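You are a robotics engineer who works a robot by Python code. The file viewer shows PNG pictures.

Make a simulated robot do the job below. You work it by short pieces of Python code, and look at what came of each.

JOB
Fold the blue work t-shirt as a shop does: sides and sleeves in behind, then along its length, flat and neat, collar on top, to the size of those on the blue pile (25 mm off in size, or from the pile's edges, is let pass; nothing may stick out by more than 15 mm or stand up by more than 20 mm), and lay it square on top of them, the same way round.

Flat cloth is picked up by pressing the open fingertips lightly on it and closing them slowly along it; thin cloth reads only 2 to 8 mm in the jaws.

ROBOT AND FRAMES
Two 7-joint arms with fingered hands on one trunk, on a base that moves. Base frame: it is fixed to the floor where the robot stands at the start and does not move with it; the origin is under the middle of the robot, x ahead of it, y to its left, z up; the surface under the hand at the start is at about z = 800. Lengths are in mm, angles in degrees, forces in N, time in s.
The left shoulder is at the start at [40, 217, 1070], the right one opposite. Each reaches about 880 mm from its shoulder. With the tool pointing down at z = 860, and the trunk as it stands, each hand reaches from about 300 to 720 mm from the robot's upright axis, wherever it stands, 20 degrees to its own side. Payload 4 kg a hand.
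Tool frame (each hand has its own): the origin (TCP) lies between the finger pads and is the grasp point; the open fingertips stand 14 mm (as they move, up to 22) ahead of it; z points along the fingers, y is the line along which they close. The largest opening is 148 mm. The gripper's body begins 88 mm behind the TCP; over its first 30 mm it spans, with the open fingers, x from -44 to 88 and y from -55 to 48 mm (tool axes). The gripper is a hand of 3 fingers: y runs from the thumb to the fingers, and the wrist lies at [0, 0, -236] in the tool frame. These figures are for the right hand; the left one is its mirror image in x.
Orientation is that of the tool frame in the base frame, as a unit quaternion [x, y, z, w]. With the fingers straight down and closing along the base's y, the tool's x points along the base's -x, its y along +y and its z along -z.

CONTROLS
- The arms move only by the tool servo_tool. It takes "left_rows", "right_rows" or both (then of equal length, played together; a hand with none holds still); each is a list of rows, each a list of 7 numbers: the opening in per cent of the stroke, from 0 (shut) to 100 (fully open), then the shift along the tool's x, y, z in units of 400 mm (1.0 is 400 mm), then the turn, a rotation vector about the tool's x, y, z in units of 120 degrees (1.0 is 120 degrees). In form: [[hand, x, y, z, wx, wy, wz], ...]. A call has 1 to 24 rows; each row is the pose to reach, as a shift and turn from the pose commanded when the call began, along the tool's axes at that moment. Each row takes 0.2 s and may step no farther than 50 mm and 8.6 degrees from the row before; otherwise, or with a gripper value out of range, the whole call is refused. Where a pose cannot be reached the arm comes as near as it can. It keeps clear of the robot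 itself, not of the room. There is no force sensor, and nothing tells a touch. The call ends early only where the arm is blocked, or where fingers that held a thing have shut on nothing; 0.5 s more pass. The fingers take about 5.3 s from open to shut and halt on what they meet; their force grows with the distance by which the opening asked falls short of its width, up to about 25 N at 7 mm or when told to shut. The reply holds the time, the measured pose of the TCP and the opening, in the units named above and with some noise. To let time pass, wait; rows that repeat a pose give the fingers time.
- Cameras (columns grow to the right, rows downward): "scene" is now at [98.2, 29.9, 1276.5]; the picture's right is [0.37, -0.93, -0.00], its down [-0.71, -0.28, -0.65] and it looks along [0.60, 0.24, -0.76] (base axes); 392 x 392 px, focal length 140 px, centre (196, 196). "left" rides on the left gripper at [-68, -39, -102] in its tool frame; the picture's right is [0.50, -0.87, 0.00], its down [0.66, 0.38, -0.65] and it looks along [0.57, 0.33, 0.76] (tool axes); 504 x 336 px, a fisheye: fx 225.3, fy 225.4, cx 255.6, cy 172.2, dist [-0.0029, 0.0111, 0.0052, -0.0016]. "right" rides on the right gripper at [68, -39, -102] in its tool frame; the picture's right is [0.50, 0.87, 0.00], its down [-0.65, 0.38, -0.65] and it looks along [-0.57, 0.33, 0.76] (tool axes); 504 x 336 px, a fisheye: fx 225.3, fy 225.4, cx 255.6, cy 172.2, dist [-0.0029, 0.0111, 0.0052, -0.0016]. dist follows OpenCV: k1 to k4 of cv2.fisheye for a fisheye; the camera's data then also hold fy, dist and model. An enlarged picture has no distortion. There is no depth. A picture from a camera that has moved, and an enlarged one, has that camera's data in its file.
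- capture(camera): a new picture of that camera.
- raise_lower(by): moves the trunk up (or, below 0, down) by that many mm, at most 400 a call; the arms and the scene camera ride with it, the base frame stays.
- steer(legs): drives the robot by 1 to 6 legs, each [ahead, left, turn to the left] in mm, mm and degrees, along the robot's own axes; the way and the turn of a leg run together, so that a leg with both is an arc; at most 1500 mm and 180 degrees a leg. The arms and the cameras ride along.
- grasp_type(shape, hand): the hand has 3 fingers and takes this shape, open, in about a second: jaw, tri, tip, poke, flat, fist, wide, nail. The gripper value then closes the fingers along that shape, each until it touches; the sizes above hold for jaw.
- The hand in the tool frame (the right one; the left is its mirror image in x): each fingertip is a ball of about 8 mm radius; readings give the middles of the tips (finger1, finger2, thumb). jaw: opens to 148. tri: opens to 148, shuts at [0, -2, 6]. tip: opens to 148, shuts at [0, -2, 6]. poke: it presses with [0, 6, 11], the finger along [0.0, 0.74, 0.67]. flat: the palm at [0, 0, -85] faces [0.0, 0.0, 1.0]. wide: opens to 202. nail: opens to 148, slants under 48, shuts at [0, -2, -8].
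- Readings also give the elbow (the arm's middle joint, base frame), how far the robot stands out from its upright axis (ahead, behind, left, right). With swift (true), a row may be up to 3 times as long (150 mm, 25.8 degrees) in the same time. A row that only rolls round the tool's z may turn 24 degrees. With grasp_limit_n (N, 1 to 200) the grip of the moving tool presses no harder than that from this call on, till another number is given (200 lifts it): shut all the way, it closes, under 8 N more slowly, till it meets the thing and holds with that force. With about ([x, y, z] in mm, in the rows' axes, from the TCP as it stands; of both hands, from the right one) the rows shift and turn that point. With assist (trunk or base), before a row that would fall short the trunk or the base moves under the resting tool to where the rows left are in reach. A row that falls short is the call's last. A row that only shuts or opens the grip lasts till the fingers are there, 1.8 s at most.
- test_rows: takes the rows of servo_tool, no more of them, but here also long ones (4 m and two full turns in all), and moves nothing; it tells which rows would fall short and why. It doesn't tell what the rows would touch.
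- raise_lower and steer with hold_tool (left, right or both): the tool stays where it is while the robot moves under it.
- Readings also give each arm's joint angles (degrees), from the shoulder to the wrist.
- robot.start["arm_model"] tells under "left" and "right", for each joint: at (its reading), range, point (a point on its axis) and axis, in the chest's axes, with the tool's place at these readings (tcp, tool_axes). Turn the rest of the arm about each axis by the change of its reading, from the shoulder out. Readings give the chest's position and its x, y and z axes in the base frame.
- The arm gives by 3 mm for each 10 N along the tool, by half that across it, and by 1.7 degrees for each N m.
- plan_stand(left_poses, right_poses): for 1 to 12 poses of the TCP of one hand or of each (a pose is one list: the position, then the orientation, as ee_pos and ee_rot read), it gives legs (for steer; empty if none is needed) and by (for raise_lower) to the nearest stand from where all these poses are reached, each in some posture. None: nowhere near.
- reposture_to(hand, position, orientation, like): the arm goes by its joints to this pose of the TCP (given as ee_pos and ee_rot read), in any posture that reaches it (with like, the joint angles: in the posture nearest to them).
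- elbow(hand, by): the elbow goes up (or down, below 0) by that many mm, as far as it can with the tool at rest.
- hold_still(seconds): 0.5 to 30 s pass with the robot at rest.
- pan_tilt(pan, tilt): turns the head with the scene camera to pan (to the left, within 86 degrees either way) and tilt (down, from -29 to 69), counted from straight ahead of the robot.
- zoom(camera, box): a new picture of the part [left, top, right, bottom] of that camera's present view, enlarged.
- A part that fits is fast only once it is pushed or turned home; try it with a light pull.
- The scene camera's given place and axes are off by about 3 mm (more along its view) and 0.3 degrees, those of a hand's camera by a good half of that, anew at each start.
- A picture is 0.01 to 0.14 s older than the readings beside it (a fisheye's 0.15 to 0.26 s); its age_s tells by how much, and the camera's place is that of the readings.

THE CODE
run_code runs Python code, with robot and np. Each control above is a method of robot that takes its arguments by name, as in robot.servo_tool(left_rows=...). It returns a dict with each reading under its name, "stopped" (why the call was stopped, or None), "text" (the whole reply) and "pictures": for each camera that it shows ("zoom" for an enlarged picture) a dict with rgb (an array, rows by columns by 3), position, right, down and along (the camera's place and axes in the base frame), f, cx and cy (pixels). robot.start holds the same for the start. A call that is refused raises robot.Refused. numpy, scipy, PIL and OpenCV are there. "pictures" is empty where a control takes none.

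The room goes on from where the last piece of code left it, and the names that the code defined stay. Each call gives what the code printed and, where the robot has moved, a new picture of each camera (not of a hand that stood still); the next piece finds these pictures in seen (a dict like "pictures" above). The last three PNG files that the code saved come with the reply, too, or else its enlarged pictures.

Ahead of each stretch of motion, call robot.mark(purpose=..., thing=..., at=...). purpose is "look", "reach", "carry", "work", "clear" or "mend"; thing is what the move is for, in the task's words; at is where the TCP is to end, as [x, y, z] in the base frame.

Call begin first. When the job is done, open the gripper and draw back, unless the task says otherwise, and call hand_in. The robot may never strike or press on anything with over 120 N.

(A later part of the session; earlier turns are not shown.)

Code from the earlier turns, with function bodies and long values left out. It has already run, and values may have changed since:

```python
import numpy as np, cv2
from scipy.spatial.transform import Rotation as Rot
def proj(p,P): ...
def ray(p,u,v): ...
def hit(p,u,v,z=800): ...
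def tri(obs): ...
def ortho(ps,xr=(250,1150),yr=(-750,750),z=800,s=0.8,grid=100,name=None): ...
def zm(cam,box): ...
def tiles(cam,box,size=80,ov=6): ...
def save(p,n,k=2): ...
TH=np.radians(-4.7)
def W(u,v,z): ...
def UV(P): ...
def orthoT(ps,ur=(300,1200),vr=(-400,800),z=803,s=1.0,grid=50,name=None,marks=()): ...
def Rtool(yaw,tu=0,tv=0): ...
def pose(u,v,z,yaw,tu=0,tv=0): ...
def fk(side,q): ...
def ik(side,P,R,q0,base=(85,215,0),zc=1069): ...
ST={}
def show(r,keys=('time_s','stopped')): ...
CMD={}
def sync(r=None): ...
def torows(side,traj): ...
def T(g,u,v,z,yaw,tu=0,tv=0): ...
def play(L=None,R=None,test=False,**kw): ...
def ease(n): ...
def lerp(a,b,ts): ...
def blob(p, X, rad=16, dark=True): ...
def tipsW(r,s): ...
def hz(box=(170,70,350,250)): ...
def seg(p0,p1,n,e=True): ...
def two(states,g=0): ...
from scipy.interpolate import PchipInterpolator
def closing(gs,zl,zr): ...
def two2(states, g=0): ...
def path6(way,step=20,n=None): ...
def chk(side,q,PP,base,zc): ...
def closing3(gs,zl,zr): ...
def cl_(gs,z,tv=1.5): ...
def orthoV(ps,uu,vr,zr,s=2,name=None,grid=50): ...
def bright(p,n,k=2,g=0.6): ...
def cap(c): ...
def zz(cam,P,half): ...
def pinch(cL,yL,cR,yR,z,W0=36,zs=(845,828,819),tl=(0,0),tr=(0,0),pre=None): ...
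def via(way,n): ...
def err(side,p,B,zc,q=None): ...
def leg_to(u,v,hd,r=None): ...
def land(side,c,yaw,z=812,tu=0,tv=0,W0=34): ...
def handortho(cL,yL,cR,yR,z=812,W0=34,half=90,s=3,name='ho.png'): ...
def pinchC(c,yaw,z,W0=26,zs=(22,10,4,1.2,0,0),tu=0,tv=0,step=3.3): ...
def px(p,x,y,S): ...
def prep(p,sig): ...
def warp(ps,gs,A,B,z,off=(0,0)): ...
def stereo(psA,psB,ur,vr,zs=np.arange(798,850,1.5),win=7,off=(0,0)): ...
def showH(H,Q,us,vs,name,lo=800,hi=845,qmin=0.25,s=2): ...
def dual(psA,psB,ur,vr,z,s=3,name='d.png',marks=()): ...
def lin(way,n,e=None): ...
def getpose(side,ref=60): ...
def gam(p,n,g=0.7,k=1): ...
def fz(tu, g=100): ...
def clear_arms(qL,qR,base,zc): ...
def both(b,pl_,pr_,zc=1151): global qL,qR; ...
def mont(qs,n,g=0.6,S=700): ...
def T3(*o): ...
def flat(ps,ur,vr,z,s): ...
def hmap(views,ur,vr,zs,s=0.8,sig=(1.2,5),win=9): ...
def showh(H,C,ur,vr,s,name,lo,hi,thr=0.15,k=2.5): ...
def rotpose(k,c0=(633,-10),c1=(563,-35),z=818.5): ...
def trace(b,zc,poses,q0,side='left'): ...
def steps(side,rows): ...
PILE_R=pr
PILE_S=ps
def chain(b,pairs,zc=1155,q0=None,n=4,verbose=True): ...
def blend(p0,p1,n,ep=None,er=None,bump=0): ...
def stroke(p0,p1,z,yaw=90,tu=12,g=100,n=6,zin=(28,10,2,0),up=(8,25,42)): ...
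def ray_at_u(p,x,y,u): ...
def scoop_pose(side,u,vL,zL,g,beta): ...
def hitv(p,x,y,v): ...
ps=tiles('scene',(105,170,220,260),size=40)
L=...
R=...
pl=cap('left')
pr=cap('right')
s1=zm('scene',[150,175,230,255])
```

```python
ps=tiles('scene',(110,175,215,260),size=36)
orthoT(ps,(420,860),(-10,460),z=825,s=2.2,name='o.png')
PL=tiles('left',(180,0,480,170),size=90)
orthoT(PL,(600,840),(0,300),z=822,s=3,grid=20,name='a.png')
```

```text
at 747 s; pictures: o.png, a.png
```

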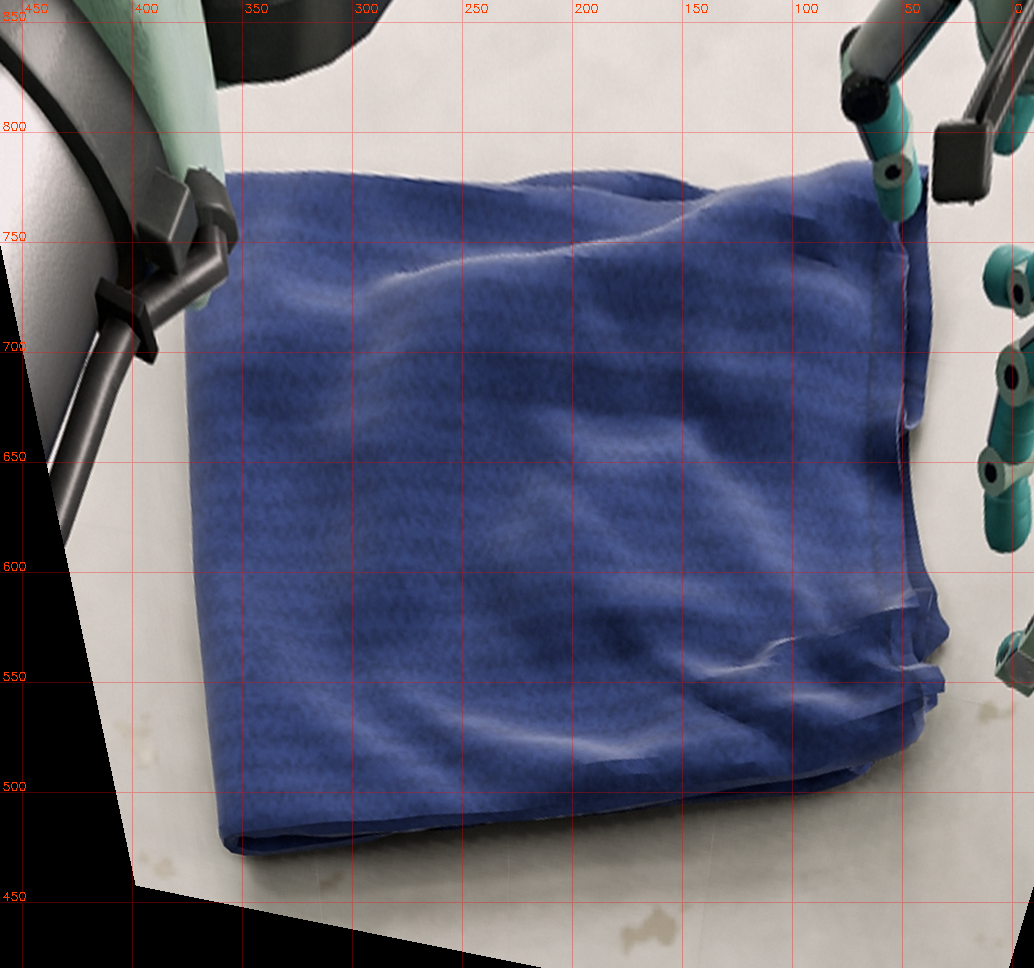

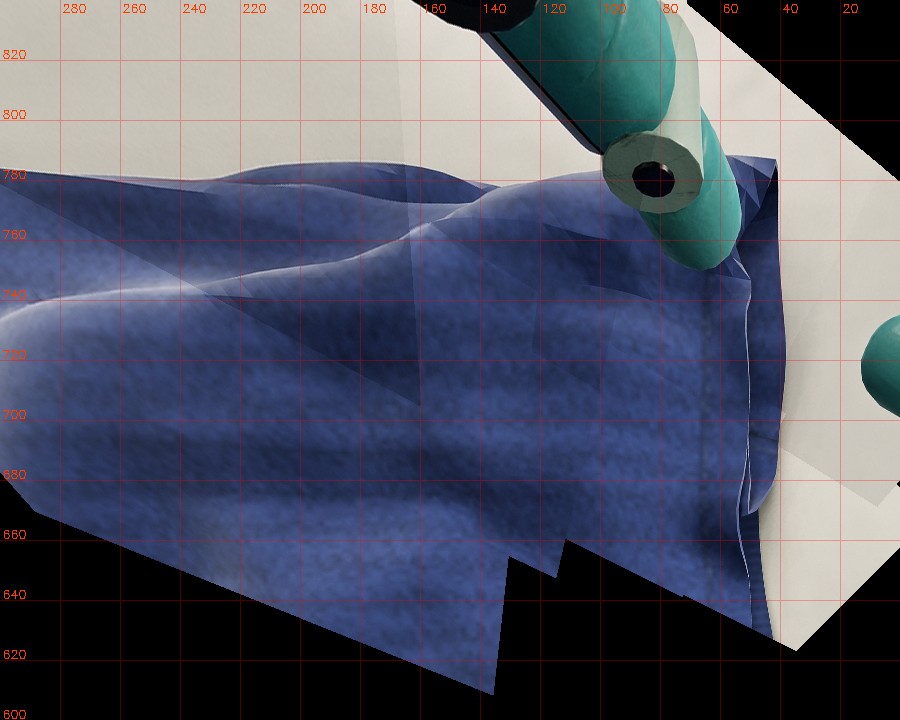

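```python
print(type(PILE_R),type(PILE_S))
f=lambda x: x if isinstance(x,list) else [x]
orthoT(f(PILE_R),(450,870),(-700,-330),z=857,s=2.2,name='a.png')
orthoT(f(PILE_S),(450,870),(-700,-330),z=857,s=2.2,name='b.png')
```

```text
<class 'list'> <class 'list'>
at 747 s; pictures: a.png, b.png
```

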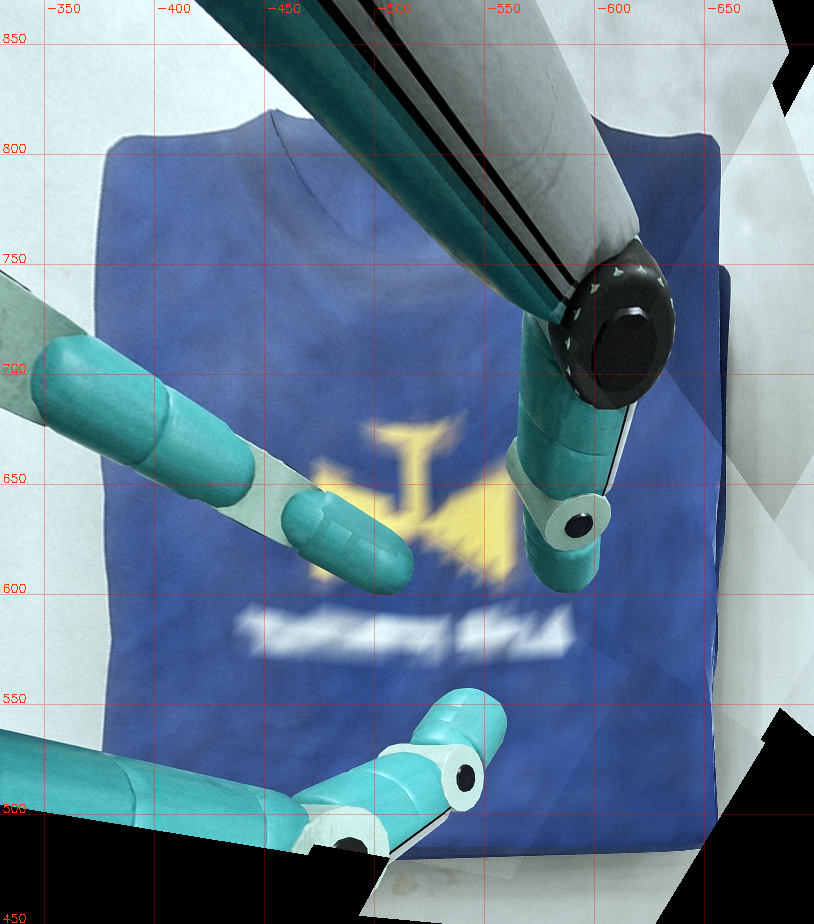

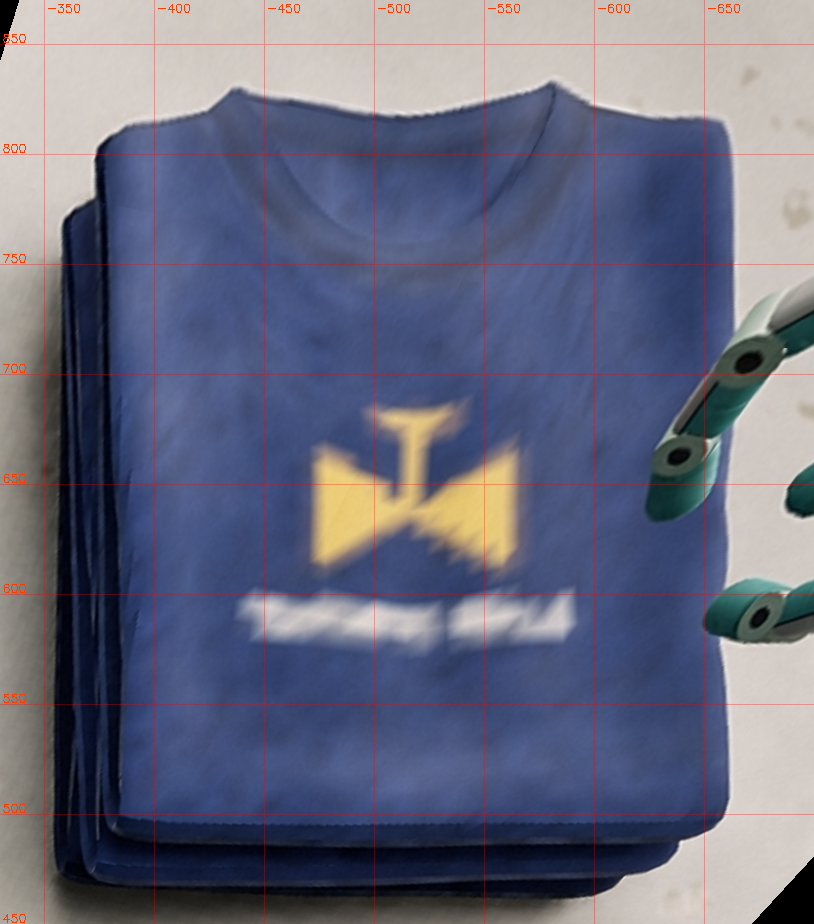

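```python
r1=zm('right',[230,85,350,205]); s1=zm('scene',[178,212,208,242]); mont([s1,r1],'a.png',0.5,700)
```

```text
at 747 s; pictures: a.png
```

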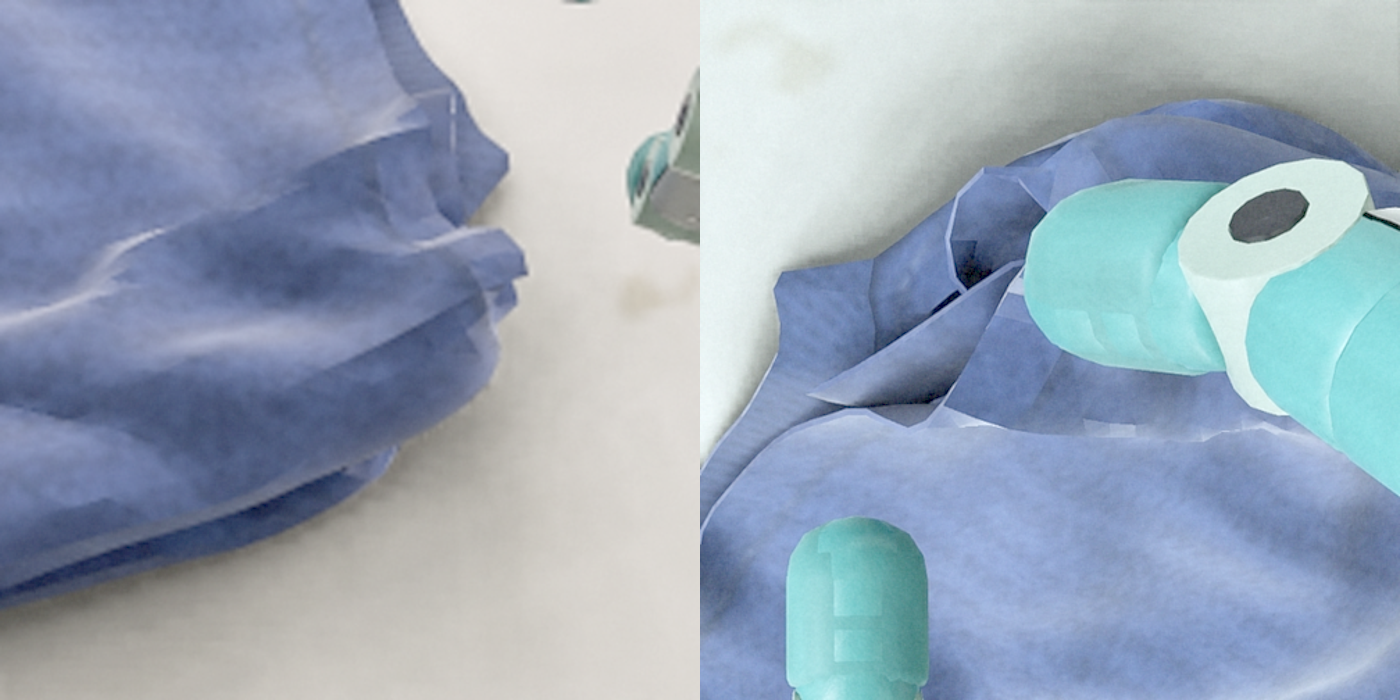

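```python
def rot2(k,c0=(636,203),c1=(565,190),z=818,a0=5,a1=-90,yr=90):
    a=a0+(a1-a0)*k; c=np.array(c0,float)+(np.array(c1)-np.array(c0))*k; t=np.radians(a)
    s=np.array([np.sin(t),-np.cos(t)]); w=np.array([np.cos(t),np.sin(t)])   # s toward collar, w across
    pl_=c-150*s; pr_=c+70*s-15*w
    return (pl_[0],pl_[1],z,180+a,0,0),(pr_[0],pr_[1],z,yr+a,0,0)
print(rot2(0),rot2(1))
b=(91.2,145.2,-11.4)
cur=(tuple(getpose('left',180)),tuple(getpose('right',0)))
up=lambda pp,h: tuple((p[0],p[1],p[2]+h)+tuple(p[3:]) for p in pp)
chain(b,[cur,up(rot2(0),60),rot2(0),rot2(0.25),rot2(0.5),rot2(0.75),rot2(1)],zc=1153)
```

```text
((np.float64(622.9266385878512), np.float64(352.4292047137618), 818, 185, 0, 0), (np.float64(627.1579815209599), np.float64(131.95903499236294), 818, 95, 0, 0)) ((np.float64(715.0), np.float64(190.0), 818, 90, 0, 0), (np.float64(495.0), np.float64(205.0), 818, 0, 0, 0))
(91.2, 145.2, -11.4) [714.  30. 883.] [  91.   -3. -105.   51. -124.  100.  129.] 0.0 [  77.   29.  -79.  103. -127.  102.  114.] 0.0 clear 132
(91.2, 145.2, -11.4) [623. 352. 878.] [  93.   54. -103.  104. -119.   96.  127.] 0.0 [  90.   -5.  -98.   65. -117.   99.   23.] 0.0 clear 221
(91.2, 145.2, -11.4) [623. 352. 818.] [  86.   53. -104.  102. -122.   88.  130.] 0.0 [  83.   -6. -100.   62. -119.   94.   24.] 0.0 clear 221
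(91.2, 145.2, -11.4) [666. 342. 818.] [  88.   47. -106.   90. -116.   86.  101.] 0.0 [  82.   -2.  -97.   76. -126.   98.   57.] 0.0 clear 220
(91.2, 145.2, -11.4) [702. 307. 818.] [  88.   39. -107.   79. -112.   85.   74.] 0.0 [  79.   -2.  -94.   85. -133.  103.   87.] 0.0 clear 220
(91.2, 145.2, -11.4) [720. 254. 818.] [  89.   30. -108.   71. -109.   85.   50.] 0.0 [  75.   -4.  -91.   89. -139.  109.  113.] 0.0 clear 201
(91.2, 145.2, -11.4) [715. 190. 818.] [  89.   22. -109.   67. -107.   85.   31.] 0.0 [  72.   -7.  -88.   90. -146.  115.  137.] 0.0 clear 163
at 747 s; pictures: none, as the robot has not moved
```

```python
robot.mark(purpose='reach',thing='folded shirt: its two ends, to turn it',at=[float(x) for x in W(623,352,818)])
a0,b0=rot2(0); pl0=getpose('left',180); pr0=getpose('right',0)
L=blend([28]+list(pl0),[100,a0[0],a0[1],880,a0[3],0,0],18,bump=15,ep=np.r_[ease(14),1,1,1,1],er=np.r_[ease(14),1,1,1,1]); R=blend([28]+list(pr0),[100,b0[0],b0[1],880,b0[3],0,0],18,bump=15)
L=[(min(100,28+4*(i+1)),P_,R_) for i,(g,P_,R_) in enumerate(L)]; R=[(min(100,28+4*(i+1)),P_,R_) for i,(g,P_,R_) in enumerate(R)]
for z in (862,845,831,822,818):
    L.append(T(100,a0[0],a0[1],z,a0[3])); R.append(T(100,b0[0],b0[1],z,b0[3]))
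print(steps('left',L),steps('right',R)); r=play(L,R)
print(tipsW(r,'left'),tipsW(r,'right'))
```

```text
[29.8  1.3] [18.  5.]
t 752.0 stopped None base [ 91.2 145.3] -16.0 chest z 1153.5
left uvz [622.8 354.4 820.9] w 147.9 tips [[-71.8, 41.4, 5.5], [71.2, 40.6, 6.0], [0.2, -82.1, 6.1]] q [85.8, 53.9, -101.7, 102.2, -122.2, 89.6, 129.0]
right uvz [627.6 135.  821.3] w 147.2 tips [[71.0, 40.6, 6.5], [-71.1, 40.6, 6.1], [0.3, -83.6, 6.6]] q [84.9, -5.8, -101.2, 62.8, -117.7, 92.9, 25.1]
TEXT ["left joints allow a turn about the tool's z of: [310.0, -70.0]", "right joints allow a turn about the tool's z of: [160.0, -200.0]"]
[[554.7 307.1 815.7]
 [697.1 319.9 815.2]
 [616.1 436.2 814.1]] [[593.4  60.7 814.4]
 [580.9 202.3 815.2]
 [710.9 142.  815.2]]
at 752 s; pictures: scene, right, left
```

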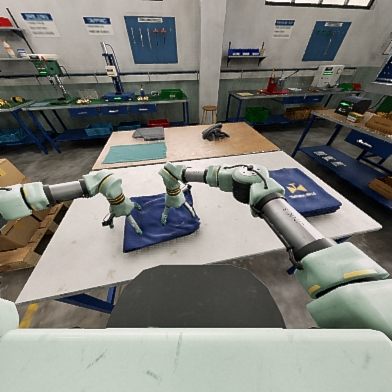

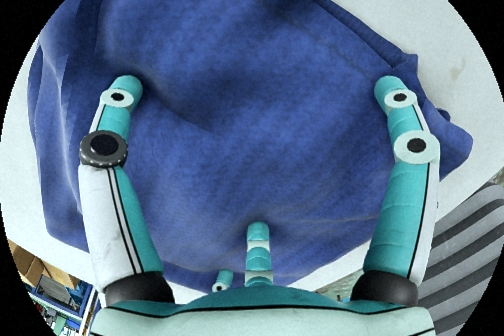

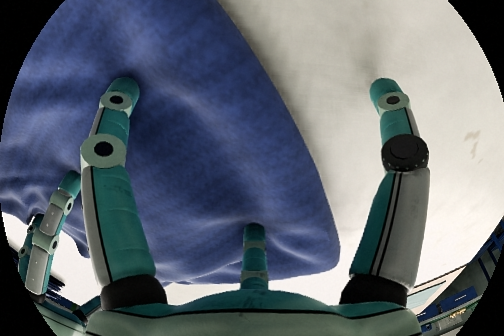

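```python
robot.mark(purpose='work',thing='folded shirt: turn its collar end to the table edge',at=[float(x) for x in W(715,190,818)])
ks=ease(21)
LL=[T(100,*rot2(k)[0]) for k in ks]; RR=[T(100,*rot2(k)[1]) for k in ks]
r=play(LL[:8],RR[:8])
s1=zm('scene',[95,165,225,295]); gam(s1,'s.png',0.6,2)
```

```text
t 754.5 stopped None base [ 91.2 145.2] -16.0 chest z 1154.1
left uvz [682.7 332.6 820.9] w 147.7 tips [[-71.2, 39.5, 6.0], [71.2, 40.6, 6.0], [0.2, -82.1, 6.1]] q [88.7, 44.8, -105.9, 85.9, -114.9, 86.6, 89.0]
right uvz [566.  146.8 820.9] w 147.2 tips [[70.9, 41.2, 5.0], [-72.6, 41.3, 5.8], [0.2, -82.3, 6.7]] q [82.6, -1.5, -97.9, 81.6, -126.5, 97.0, 71.9]
TEXT ["left joints allow a turn about the tool's z of: [260.0, -110.0]", "right joints allow a turn about the tool's z of: [120.0, -250.0]"]
at 755 s; pictures: scene, right, left, s.png
```

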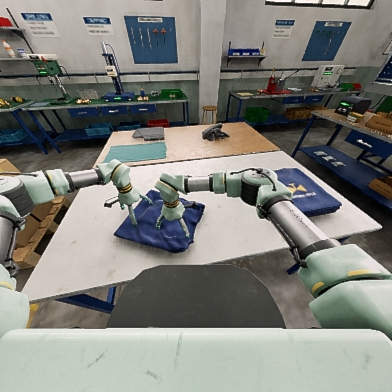

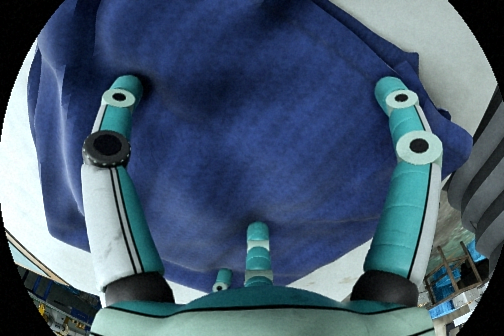

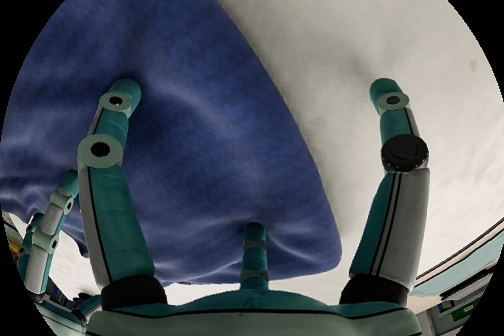

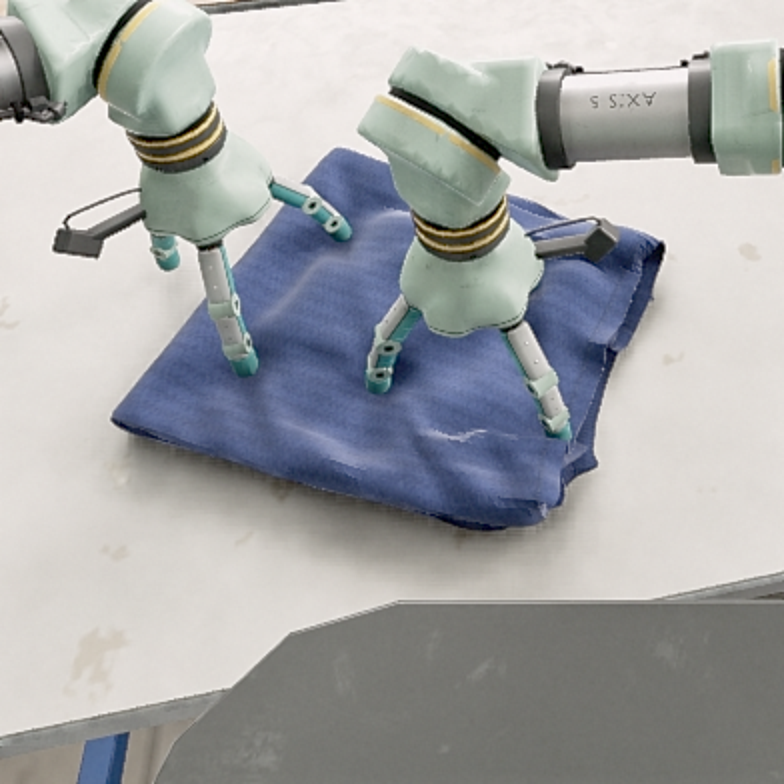

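```python
r=play(LL[8:],RR[8:])
ps=tiles('scene',(115,185,225,280),size=40)
orthoT(ps,(340,800),(-10,400),z=822,s=2.2,name='o.png')
```

```text
t 758.2 stopped None base [ 91.2 145.2] -16.1 chest z 1154.0
left uvz [715.  193.  820.6] w 147.4 tips [[-70.7, 40.9, 5.6], [71.2, 40.6, 6.0], [0.2, -82.1, 6.1]] q [89.4, 22.8, -109.0, 67.8, -107.9, 85.9, 30.6]
right uvz [496.3 207.2 820.8] w 147.7 tips [[71.3, 40.9, 5.8], [-70.7, 41.6, 6.0], [0.2, -82.3, 6.7]] q [74.2, -7.6, -90.1, 90.0, -143.5, 112.8, 138.6]
TEXT ["left joints allow a turn about the tool's z of: [200.0, -160.0]", "right joints allow a turn about the tool's z of: [50.0, -330.0]"]
at 760 s; pictures: scene, right, left, o.png
```

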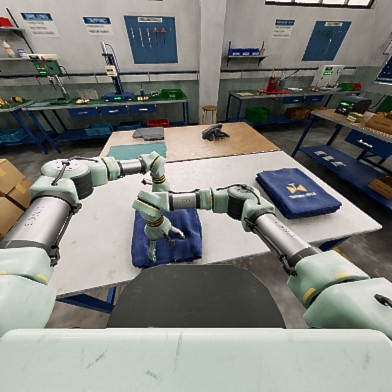

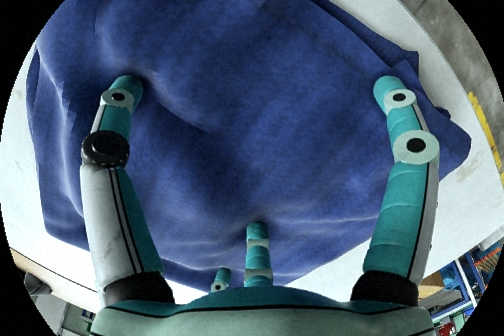

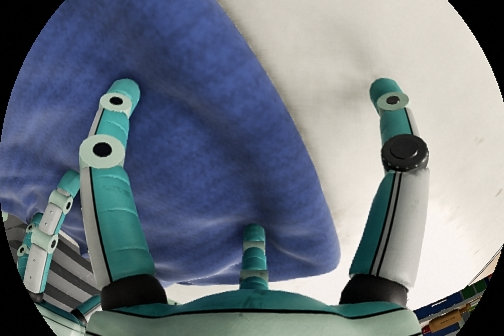

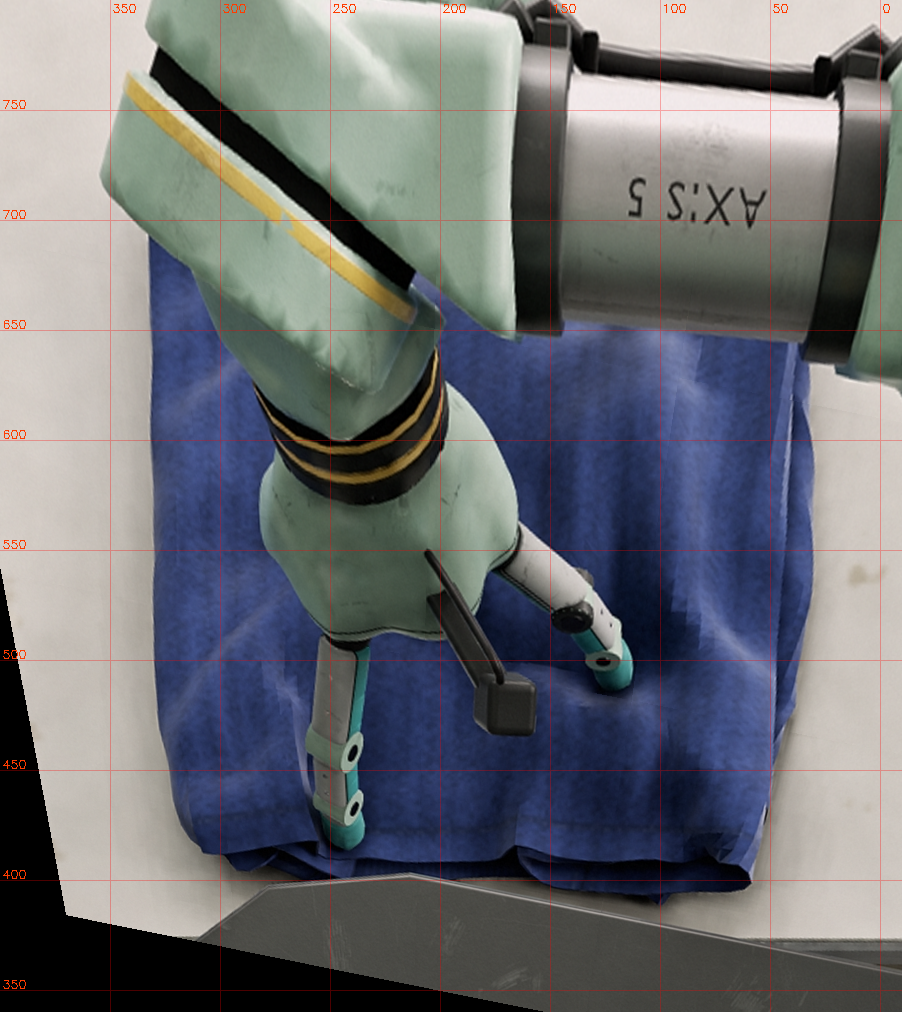

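```python
PR=tiles('right',(330,0,490,200),size=90); orthoT(PR,(350,520),(100,350),z=808,s=3.5,grid=20,name='a.png')
for q in [(505,165),(470,150),(417,52)]: print(UV(hit(cap('right'),*q,803)).round(0))
```

```text
[364. 460. 803.]
[397. 373. 803.]
[389. 254. 803.]
at 760 s; pictures: a.png
```

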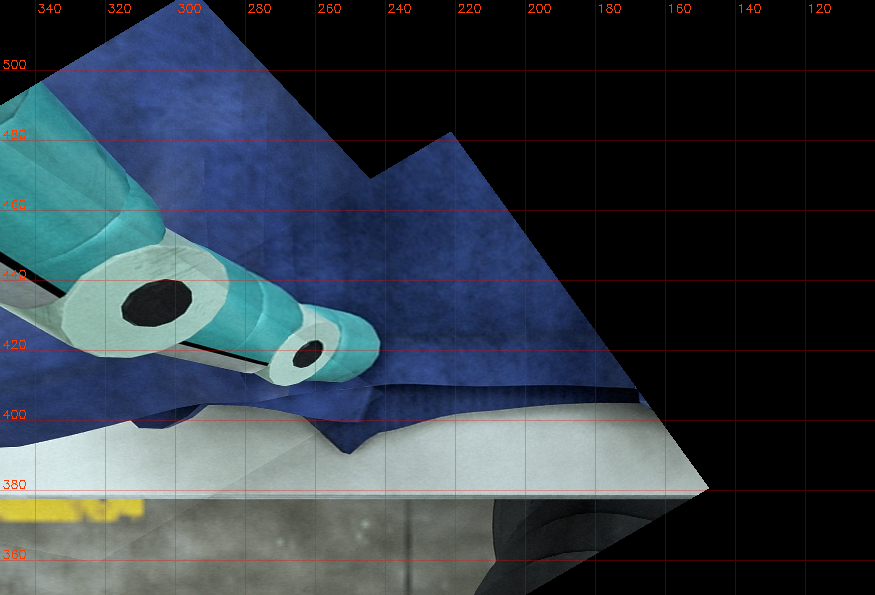

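```python
robot.mark(purpose='work',thing='folded shirt: draw its collar end over the table edge',at=[float(x) for x in W(635,190,818)])
r=robot.steer(legs=[leg_to(11,145.2,-11.4)]); show(r)
print(tipsW(r,'left'),tipsW(r,'right'))
s1=zm('scene',[120,175,220,275]); gam(s1,'s.png',0.55,2)
pr=cap('right'); gam(pr,'r.png',0.5,2)
```

```text
t 761.7 stopped None base [  7.3 147.3] -16.0 chest z 1154.0
left uvz [630.7 192.  820.2] w 147.9 tips [[-70.7, 40.9, 5.6], [71.6, 40.8, 5.9], [0.2, -82.1, 6.1]] q [89.3, 22.6, -108.8, 67.4, -107.7, 85.8, 30.3]
right uvz [412.1 207.6 820.2] w 146.9 tips [[71.3, 40.9, 5.8], [-70.7, 41.6, 6.0], [0.2, -82.3, 6.7]] q [74.1, -7.6, -90.1, 89.9, -143.5, 112.8, 138.7]
[[589.6 262.7 814.9]
 [589.9 120.4 814.8]
 [712.7 191.9 813.3]] [[340.6 248.  813.4]
 [482.6 249.5 814.6]
 [412.4 125.2 814.1]]
at 762 s; pictures: scene, right, left, s.png, r.png
```

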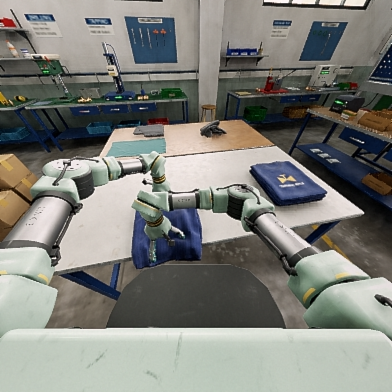

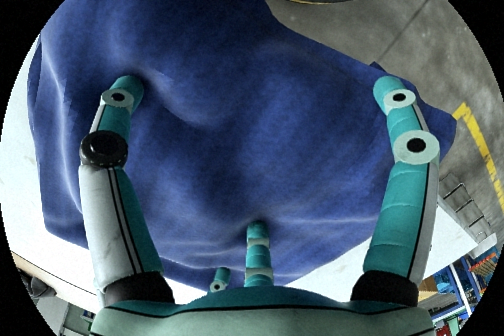

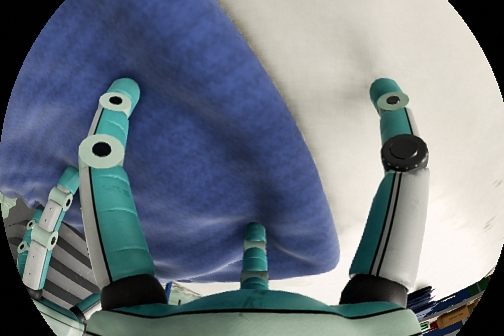

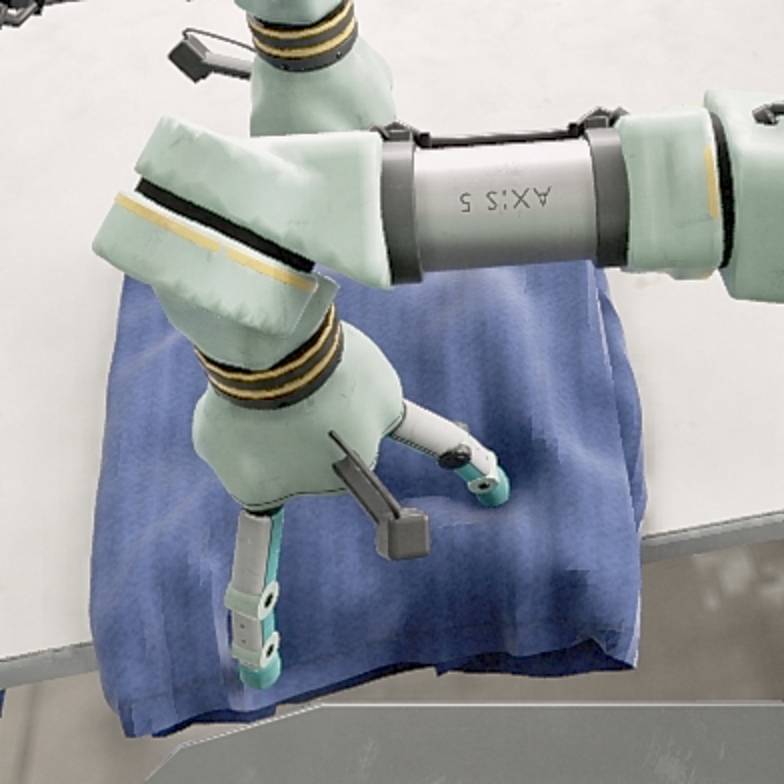

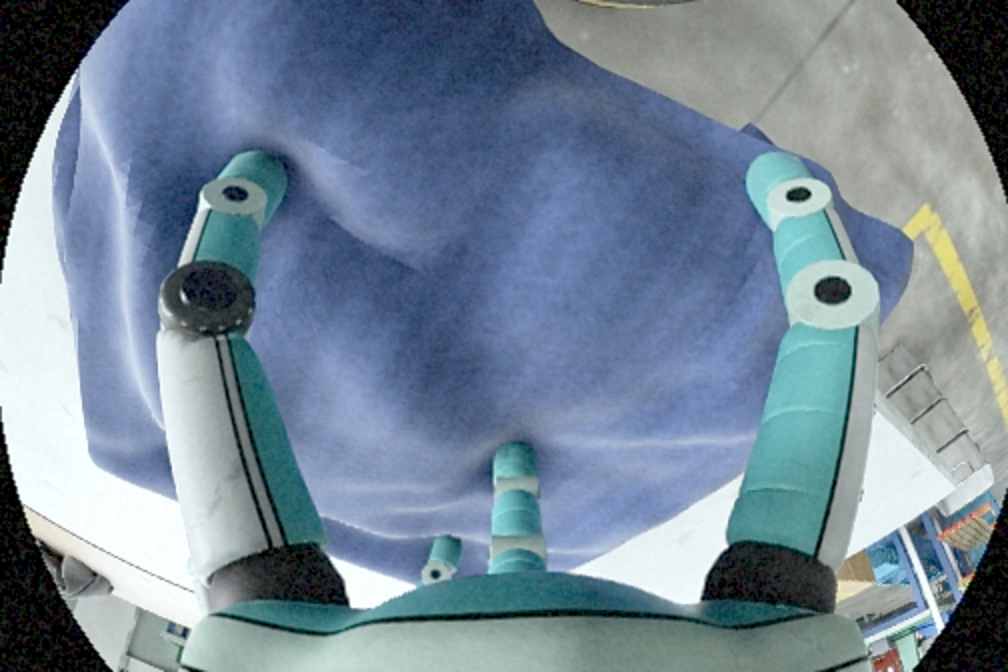

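```python
def sp2(v,uL,zL,g,beta):
    rr=8+0.74*g; b=np.radians(beta); a=np.array([np.sin(b),-np.cos(b)]); n=np.array([-np.cos(b),-np.sin(b)])
    tcp=np.array([uL,zL])-6*a-0.5*rr*n; up=tcp+6*a-rr*n
    return [g,tcp[0],v,tcp[1],90,beta,0],up
cur=(tuple(getpose('left',90)),tuple(getpose('right',0)))
for beta in (60,68):
  for bu,zc in [(-310,860),(-310,920),(-350,860),(-270,860)]:
    print('beta',beta,'bu',bu,'zc',zc)
    b=(bu,178,0)
    c0=((bu+600,178+150,zc-260,90,0,0),(bu+440,178-60,zc-260,20,0,0))
    seq=[c0]+[(tuple(sp2(286,*x,beta)[0][1:]),tuple(sp2(70,*x,beta)[0][1:])) for x in [(270,735,100),(380,730,100),(372,815,0)]]
    chain(b,seq,zc=zc,n=8)
```

```text
beta 60 bu -310 zc 860
(-310, 178, 0) [290 328 600] [  97.   22. -109.   71. -105.   92.   19.] 0.0 [  83.   23.  -86.  109. -133.  114.  118.] 0.0 clear 264
(-310, 178, 0) [285. 286. 774.] [ 127.   21. -132.  123. -162.   79.   99.] 0.0 [ 126.   21. -131.  123. -162.   79.   99.] 0.0 clear 216
(-310, 178, 0) [395. 286. 769.] [ 118.   19. -130.   98. -153.   62.   90.] 0.0 [ 118.   19. -130.   98. -153.   62.   90.] 0.0 clear 216
(-310, 178, 0) [369. 286. 821.] [ 126.   20. -129.  103. -147.   64.   87.] 0.0 [ 126.   21. -129.  103. -147.   64.   86.] 0.0 clear 216
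beta 60 bu -310 zc 920
(-310, 178, 0) [290 328 660] [  97.   22. -109.   71. -105.   92.   19.] 0.0 [  83.   23.  -86.  109. -133.  114.  118.] 0.0 clear 264
(-310, 178, 0) [285. 286. 774.] [ 128.    9. -145.  121. -162.   70.  118.] 18.3 [ 128.   10. -145.  121. -162.   70.  118.] 18.3 clear 194
(-310, 178, 0) [395. 286. 769.] [ 119.   11. -145.   98. -160.   55.  112.] 0.0 [ 119.   11. -145.   98. -160.   55.  112.] 0.0 clear 216
(-310, 178, 0) [369. 286. 821.] [ 127.   12. -144.  105. -155.   55.  110.] 0.0 [ 127.   12. -144.  105. -155.   56.  110.] 0.0 clear 216
beta 60 bu -350 zc 860
(-350, 178, 0) [250 328 600] [  97.   22. -109.   71. -105.   92.   19.] 0.0 [  83.   23.  -86.  109. -133.  114.  118.] 0.0 clear 264
(-350, 178, 0) [285. 286. 774.] [ 118.   25. -122.  115. -162.   79.   86.] 0.0 [ 118.   25. -122.  115. -162.   80.   86.] 0.0 clear 216
(-350, 178, 0) [395. 286. 769.] [ 110.   20. -119.   87. -152.   62.   76.] 0.0 [ 110.   20. -119.   87. -152.   62.   76.] 0.0 clear 216
(-350, 178, 0) [369. 286. 821.] [ 117.   22. -119.   93. -147.   66.   74.] 0.0 [ 117.   22. -119.   93. -147.   66.   73.] 0.0 clear 216
beta 60 bu -270 zc 860
(-270, 178, 0) [330 328 600] [  97.   22. -109.   71. -105.   92.   19.] 0.0 [  83.   23.  -86.  109. -133.  114.  118.] 0.0 clear 264
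(-270, 178, 0) [285. 286. 774.] [ 138.   11. -145.  131. -162.   72.  121.] 0.6 [ 138.   11. -145.  131. -162.   72.  121.] 0.5 clear 215
(-270, 178, 0) [395. 286. 769.] [ 130.   12. -145.  108. -155.   56.  112.] 0.0 [ 130.   12. -145.  108. -155.   56.  112.] 0.0 clear 216
(-270, 178, 0) [369. 286. 821.] [ 138.   13. -144.  112. -147.   55.  109.] 0.0 [ 138.   13. -144.  112. -147.   55.  108.] 0.0 clear 216
beta 68 bu -310 zc 860
(-310, 178, 0) [290 328 600] [  97.   22. -109.   71. -105.   92.   19.] 0.0 [  83.   23.  -86.  109. -133.  114.  118.] 0.0 clear 264
(-310, 178, 0) [280. 286. 775.] [ 136.    8. -145.  124. -162.   73.  120.] 27.1 [ 136.    8. -145.  124. -162.   73.  120.] 27.0 clear 181
(-310, 178, 0) [390. 286. 770.] [ 125.   10. -145.  102. -162.   59.  114.] 11.3 [ 125.   10. -145.  102. -162.   59.  114.] 11.2 clear 205
(-310, 178, 0) [368. 286. 821.] [ 133.   12. -145.  108. -161.   60.  114.] 0.0 [ 133.   12. -145.  108. -161.   60.  114.] 0.0 clear 216
beta 68 bu -310 zc 920
(-310, 178, 0) [290 328 660] [  97.   22. -109.   71. -105.   92.   19.] 0.0 [  83.   23.  -86.  109. -133.  114.  118.] 0.0 clear 264
(-310, 178, 0) [280. 286. 775.] [ 129.    4. -145.  121. -162.   76.  120.] 49.4 [ 129.    4. -145.  121. -162.   76.  120.] 49.4 clear 146
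(-310, 178, 0) [390. 286. 770.] [ 119.    8. -145.   98. -162.   61.  113.] 30.7 [ 119.    8. -145.   98. -162.   61.  113.] 30.6 clear 183
(-310, 178, 0) [368. 286. 821.] [ 127.   10. -145.  106. -162.   62.  114.] 18.9 [ 127.   10. -145.  106. -162.   63.  114.] 18.9 clear 196
beta 68 bu -350 zc 860
(-350, 178, 0) [250 328 600] [  97.   22. -109.   71. -105.   92.   19.] 0.0 [  83.   23.  -86.  109. -133.  114.  118.] 0.0 clear 264
(-350, 178, 0) [280. 286. 775.] [ 133.    9. -145.  116. -162.   68.  117.] 22.1 [ 133.    9. -145.  116. -162.   68.  117.] 22.0 clear 190
(-350, 178, 0) [390. 286. 770.] [ 121.   10. -145.   93. -162.   54.  113.] 2.1 [ 121.   10. -145.   93. -162.   54.  113.] 2.0 clear 214
(-350, 178, 0) [368. 286. 821.] [ 129.   11. -145.   98. -157.   54.  111.] 0.0 [ 129.   11. -145.   98. -157.   54.  111.] 0.0 clear 216
beta 68 bu -270 zc 860
(-270, 178, 0) [330 328 600] [  97.   22. -109.   71. -105.   92.   19.] 0.0 [  83.   23.  -86.  109. -133.  114.  118.] 0.0 clear 264
(-270, 178, 0) [280. 286. 775.] [ 140.    4. -145.  132. -162.   77.  125.] 30.2 [ 140.    5. -145.  132. -162.   77.  125.] 30.1 clear 172
(-270, 178, 0) [390. 286. 770.] [ 129.   10. -145.  110. -162.   65.  115.] 19.1 [ 129.   10. -145.  110. -162.   65.  115.] 19.0 clear 195
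(-270, 178, 0) [368. 286. 821.] [ 136.   12. -145.  116. -162.   65.  116.] 3.6 [ 136.   12. -145.  116. -162.   65.  116.] 3.5 clear 212
at 762 s; pictures: none, as the robot has not moved
```

```python
from scipy.spatial.transform import Slerp
sync(); r=ST['r']; bx,by,bh=r['robot x, y, heading']; bu,bv=UV([bx,by,0])[:2]; h=bh-np.degrees(TH)
def robf(x,y,z,yaw,tu,tv=0):
    t=np.radians(h); return W(bu+x*np.cos(t)-y*np.sin(t),bv+x*np.sin(t)+y*np.cos(t),z),Rot.from_euler('z',t)*Rtool(yaw,tu,tv)
def spath(pts,R0,R1,g,n,ep=None,er=None):
    pts=np.array(pts,float); s=np.r_[0,np.cumsum(np.linalg.norm(np.diff(pts,axis=0),axis=1))]; f=PchipInterpolator(s/s[-1],pts)
    ep=ease(n) if ep is None else ep; er=ease(n) if er is None else er; sl=Slerp([0,1],Rot.concatenate([R0,R1]))
    gs=g if hasattr(g,'__len__') else [g]*n
    return [(gg,f(a),sl(min(1,max(0,b_)))) for gg,a,b_ in zip(gs,ep,er)]
PLt,RLt=robf(580,108,1090,90,60); PRt,RRt=robf(580,-108,1090,90,60)
print(UV(PLt),UV(PRt))
n=24; t=np.arange(1,n+1)/n
sm=lambda x: (lambda y:3*y**2-2*y**3)(np.clip(x,0,1))
L=spath([CMD['left'][0],W(631,193,870),W(625,200,960),PLt],CMD['left'][1],RLt,100,n,er=sm((t-0.3)/0.7))
R=spath([CMD['right'][0],W(412,207,870),W(440,80,950),W(500,-30,1030),PRt],CMD['right'][1],RRt,100,n,er=sm((t-0.1)/0.9))
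print(steps('left',L),steps('right',R)); play(L,R,test=True)
def clearance(L,R):
    out=[]
    for (g,P,Rr),(g2,P2,Rr2) in zip(L,R):
        A_=np.array([P+Rr.apply([0,0,-d]) for d in (0,60,120,180,240)]); B_=np.array([P2+Rr2.apply([0,0,-d]) for d in (0,60,120,180,240)])
        out.append(round(np.linalg.norm(A_[:,None]-B_[None],axis=2).min()))
    return out
print(clearance(L,R))
```

```text
[ 597.2  139.5 1090. ] [ 554.9  -72.3 1090. ]
[14.6  5.5] [26.8  6.6]
every row is in reach
left fingertips at the last pose, as now bent (base frame): [[611.0, 160.0, 1052.0], [573.0, 23.0, 1052.0], [651.0, 75.0, 1158.0]]
right fingertips at the last pose, as now bent (base frame): [[512.0, -184.0, 1051.0], [552.0, -48.0, 1051.0], [590.0, -133.0, 1157.0]]
[219, 220, 220, 220, 219, 217, 214, 212, 212, 216, 220, 225, 226, 224, 220, 217, 215, 214, 214, 215, 216, 217, 218, 216]
at 762 s; pictures: scene
```

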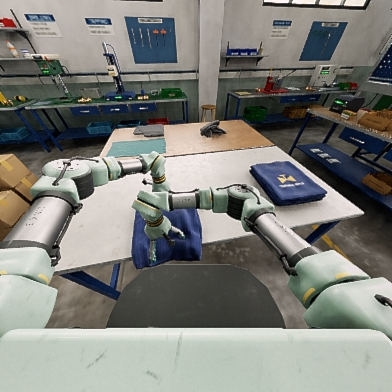

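```python
robot.mark(purpose='reach',thing='folded shirt: overhanging collar end, all layers',at=[float(x) for x in W(240,286,785)])
r=play(L,R)
ps=tiles('scene',(115,190,225,280),size=40); PK0=ps
orthoT(ps,(300,720),(-10,400),z=825,s=2.2,name='o.png')
```

```text
t 768.6 stopped None base [  7.2 147.3] -16.0 chest z 1154.5
left uvz [ 596.9  136.9 1089.9] w 147.4 tips [[-70.7, 40.9, 5.6], [70.8, 40.0, 5.5], [0.2, -82.1, 6.1]] q [120.2, 28.2, -115.8, 126.3, -163.8, 92.9, 82.1]
right uvz [ 554.8  -74.9 1089.2] w 147.4 tips [[71.3, 40.9, 5.8], [-70.7, 41.6, 6.0], [0.2, -82.3, 6.7]] q [122.2, 27.3, -118.6, 126.3, -162.7, 90.5, 85.0]
TEXT ["left joints allow a turn about the tool's z of: [290.0, -90.0]", "right joints allow a turn about the tool's z of: [90.0, -290.0]"]
at 769 s; pictures: scene, right, left, o.png
```

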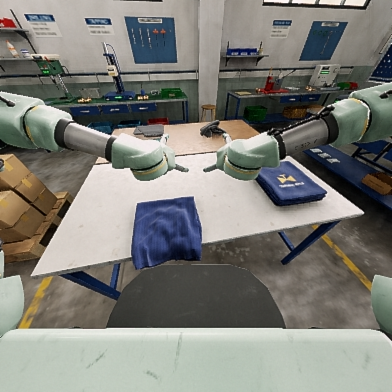

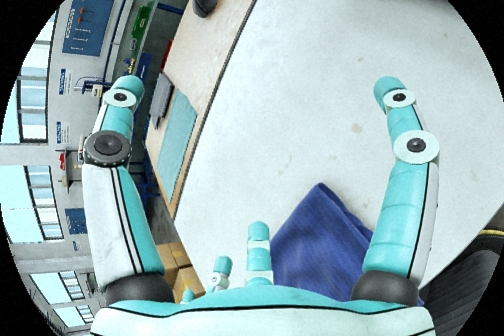

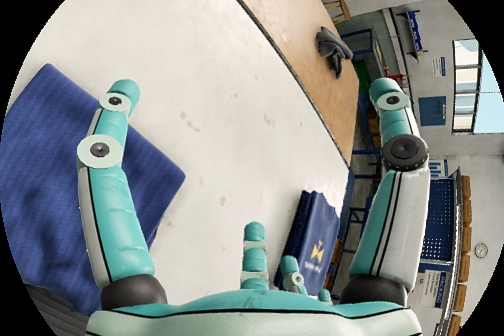

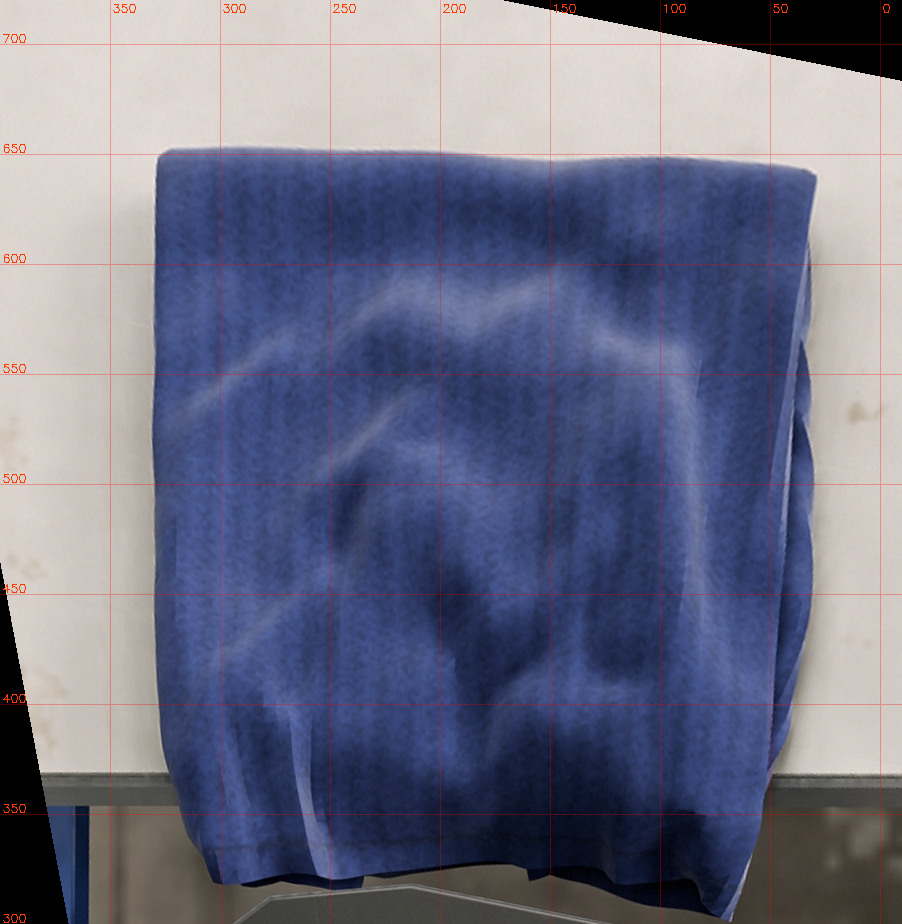

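```python
leg=leg_to(-348,180,0); print(leg)
r=robot.steer(legs=[leg]); show(r)
r=robot.raise_lower(by=-303); show(r); sync()
print(getpose('left',90),getpose('right',90))
pl=cap('left'); pr=cap('right'); gam(pl,'l.png',0.5,2); gam(pr,'r.png',0.5,2)
```

```text
[-357.2304810786372, -2.4100545402039537, 11.300000000000002]
t 771.4 stopped None base [-346.1  181.5] -5.0 chest z 1154.5
left uvz [ 231.   285.2 1091.1] w 147.4 tips [[-70.7, 40.9, 5.6], [70.8, 40.0, 5.5], [0.2, -82.1, 6.1]] q [120.2, 28.1, -115.8, 126.3, -163.8, 92.9, 82.1]
right uvz [ 230.4   69.2 1090.5] w 147.4 tips [[71.3, 40.9, 5.8], [-70.7, 41.6, 6.0], [0.2, -82.3, 6.7]] q [122.3, 27.3, -118.6, 126.4, -162.7, 90.6, 85.0]
t 775.6 stopped None base [-346.   181.5] -5.0 chest z 850.7
left uvz [231.9 285.4 788.5] w 147.4 tips [[-70.7, 40.9, 5.6], [70.8, 40.0, 5.5], [0.2, -82.1, 6.1]] q [120.5, 28.2, -115.8, 126.0, -163.3, 92.6, 81.9]
right uvz [231.   69.2 788.1] w 147.4 tips [[71.3, 40.9, 5.8], [-70.7, 41.6, 6.0], [0.2, -82.3, 6.7]] q [122.5, 27.3, -118.5, 126.1, -162.2, 90.3, 84.9]
[np.float64(231.89773475477747), np.float64(285.3609129078523), np.float64(788.5), np.float64(90.02680321141088), np.float64(59.88277560114664), np.float64(0.009079749903747845)] [np.float64(231.0098341188728), np.float64(69.16116352672849), np.float64(788.1), np.float64(89.30635237103354), np.float64(59.8801008800077), np.float64(-0.59277402788066)]
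at 776 s; pictures: scene, right, left, l.png, r.png
```

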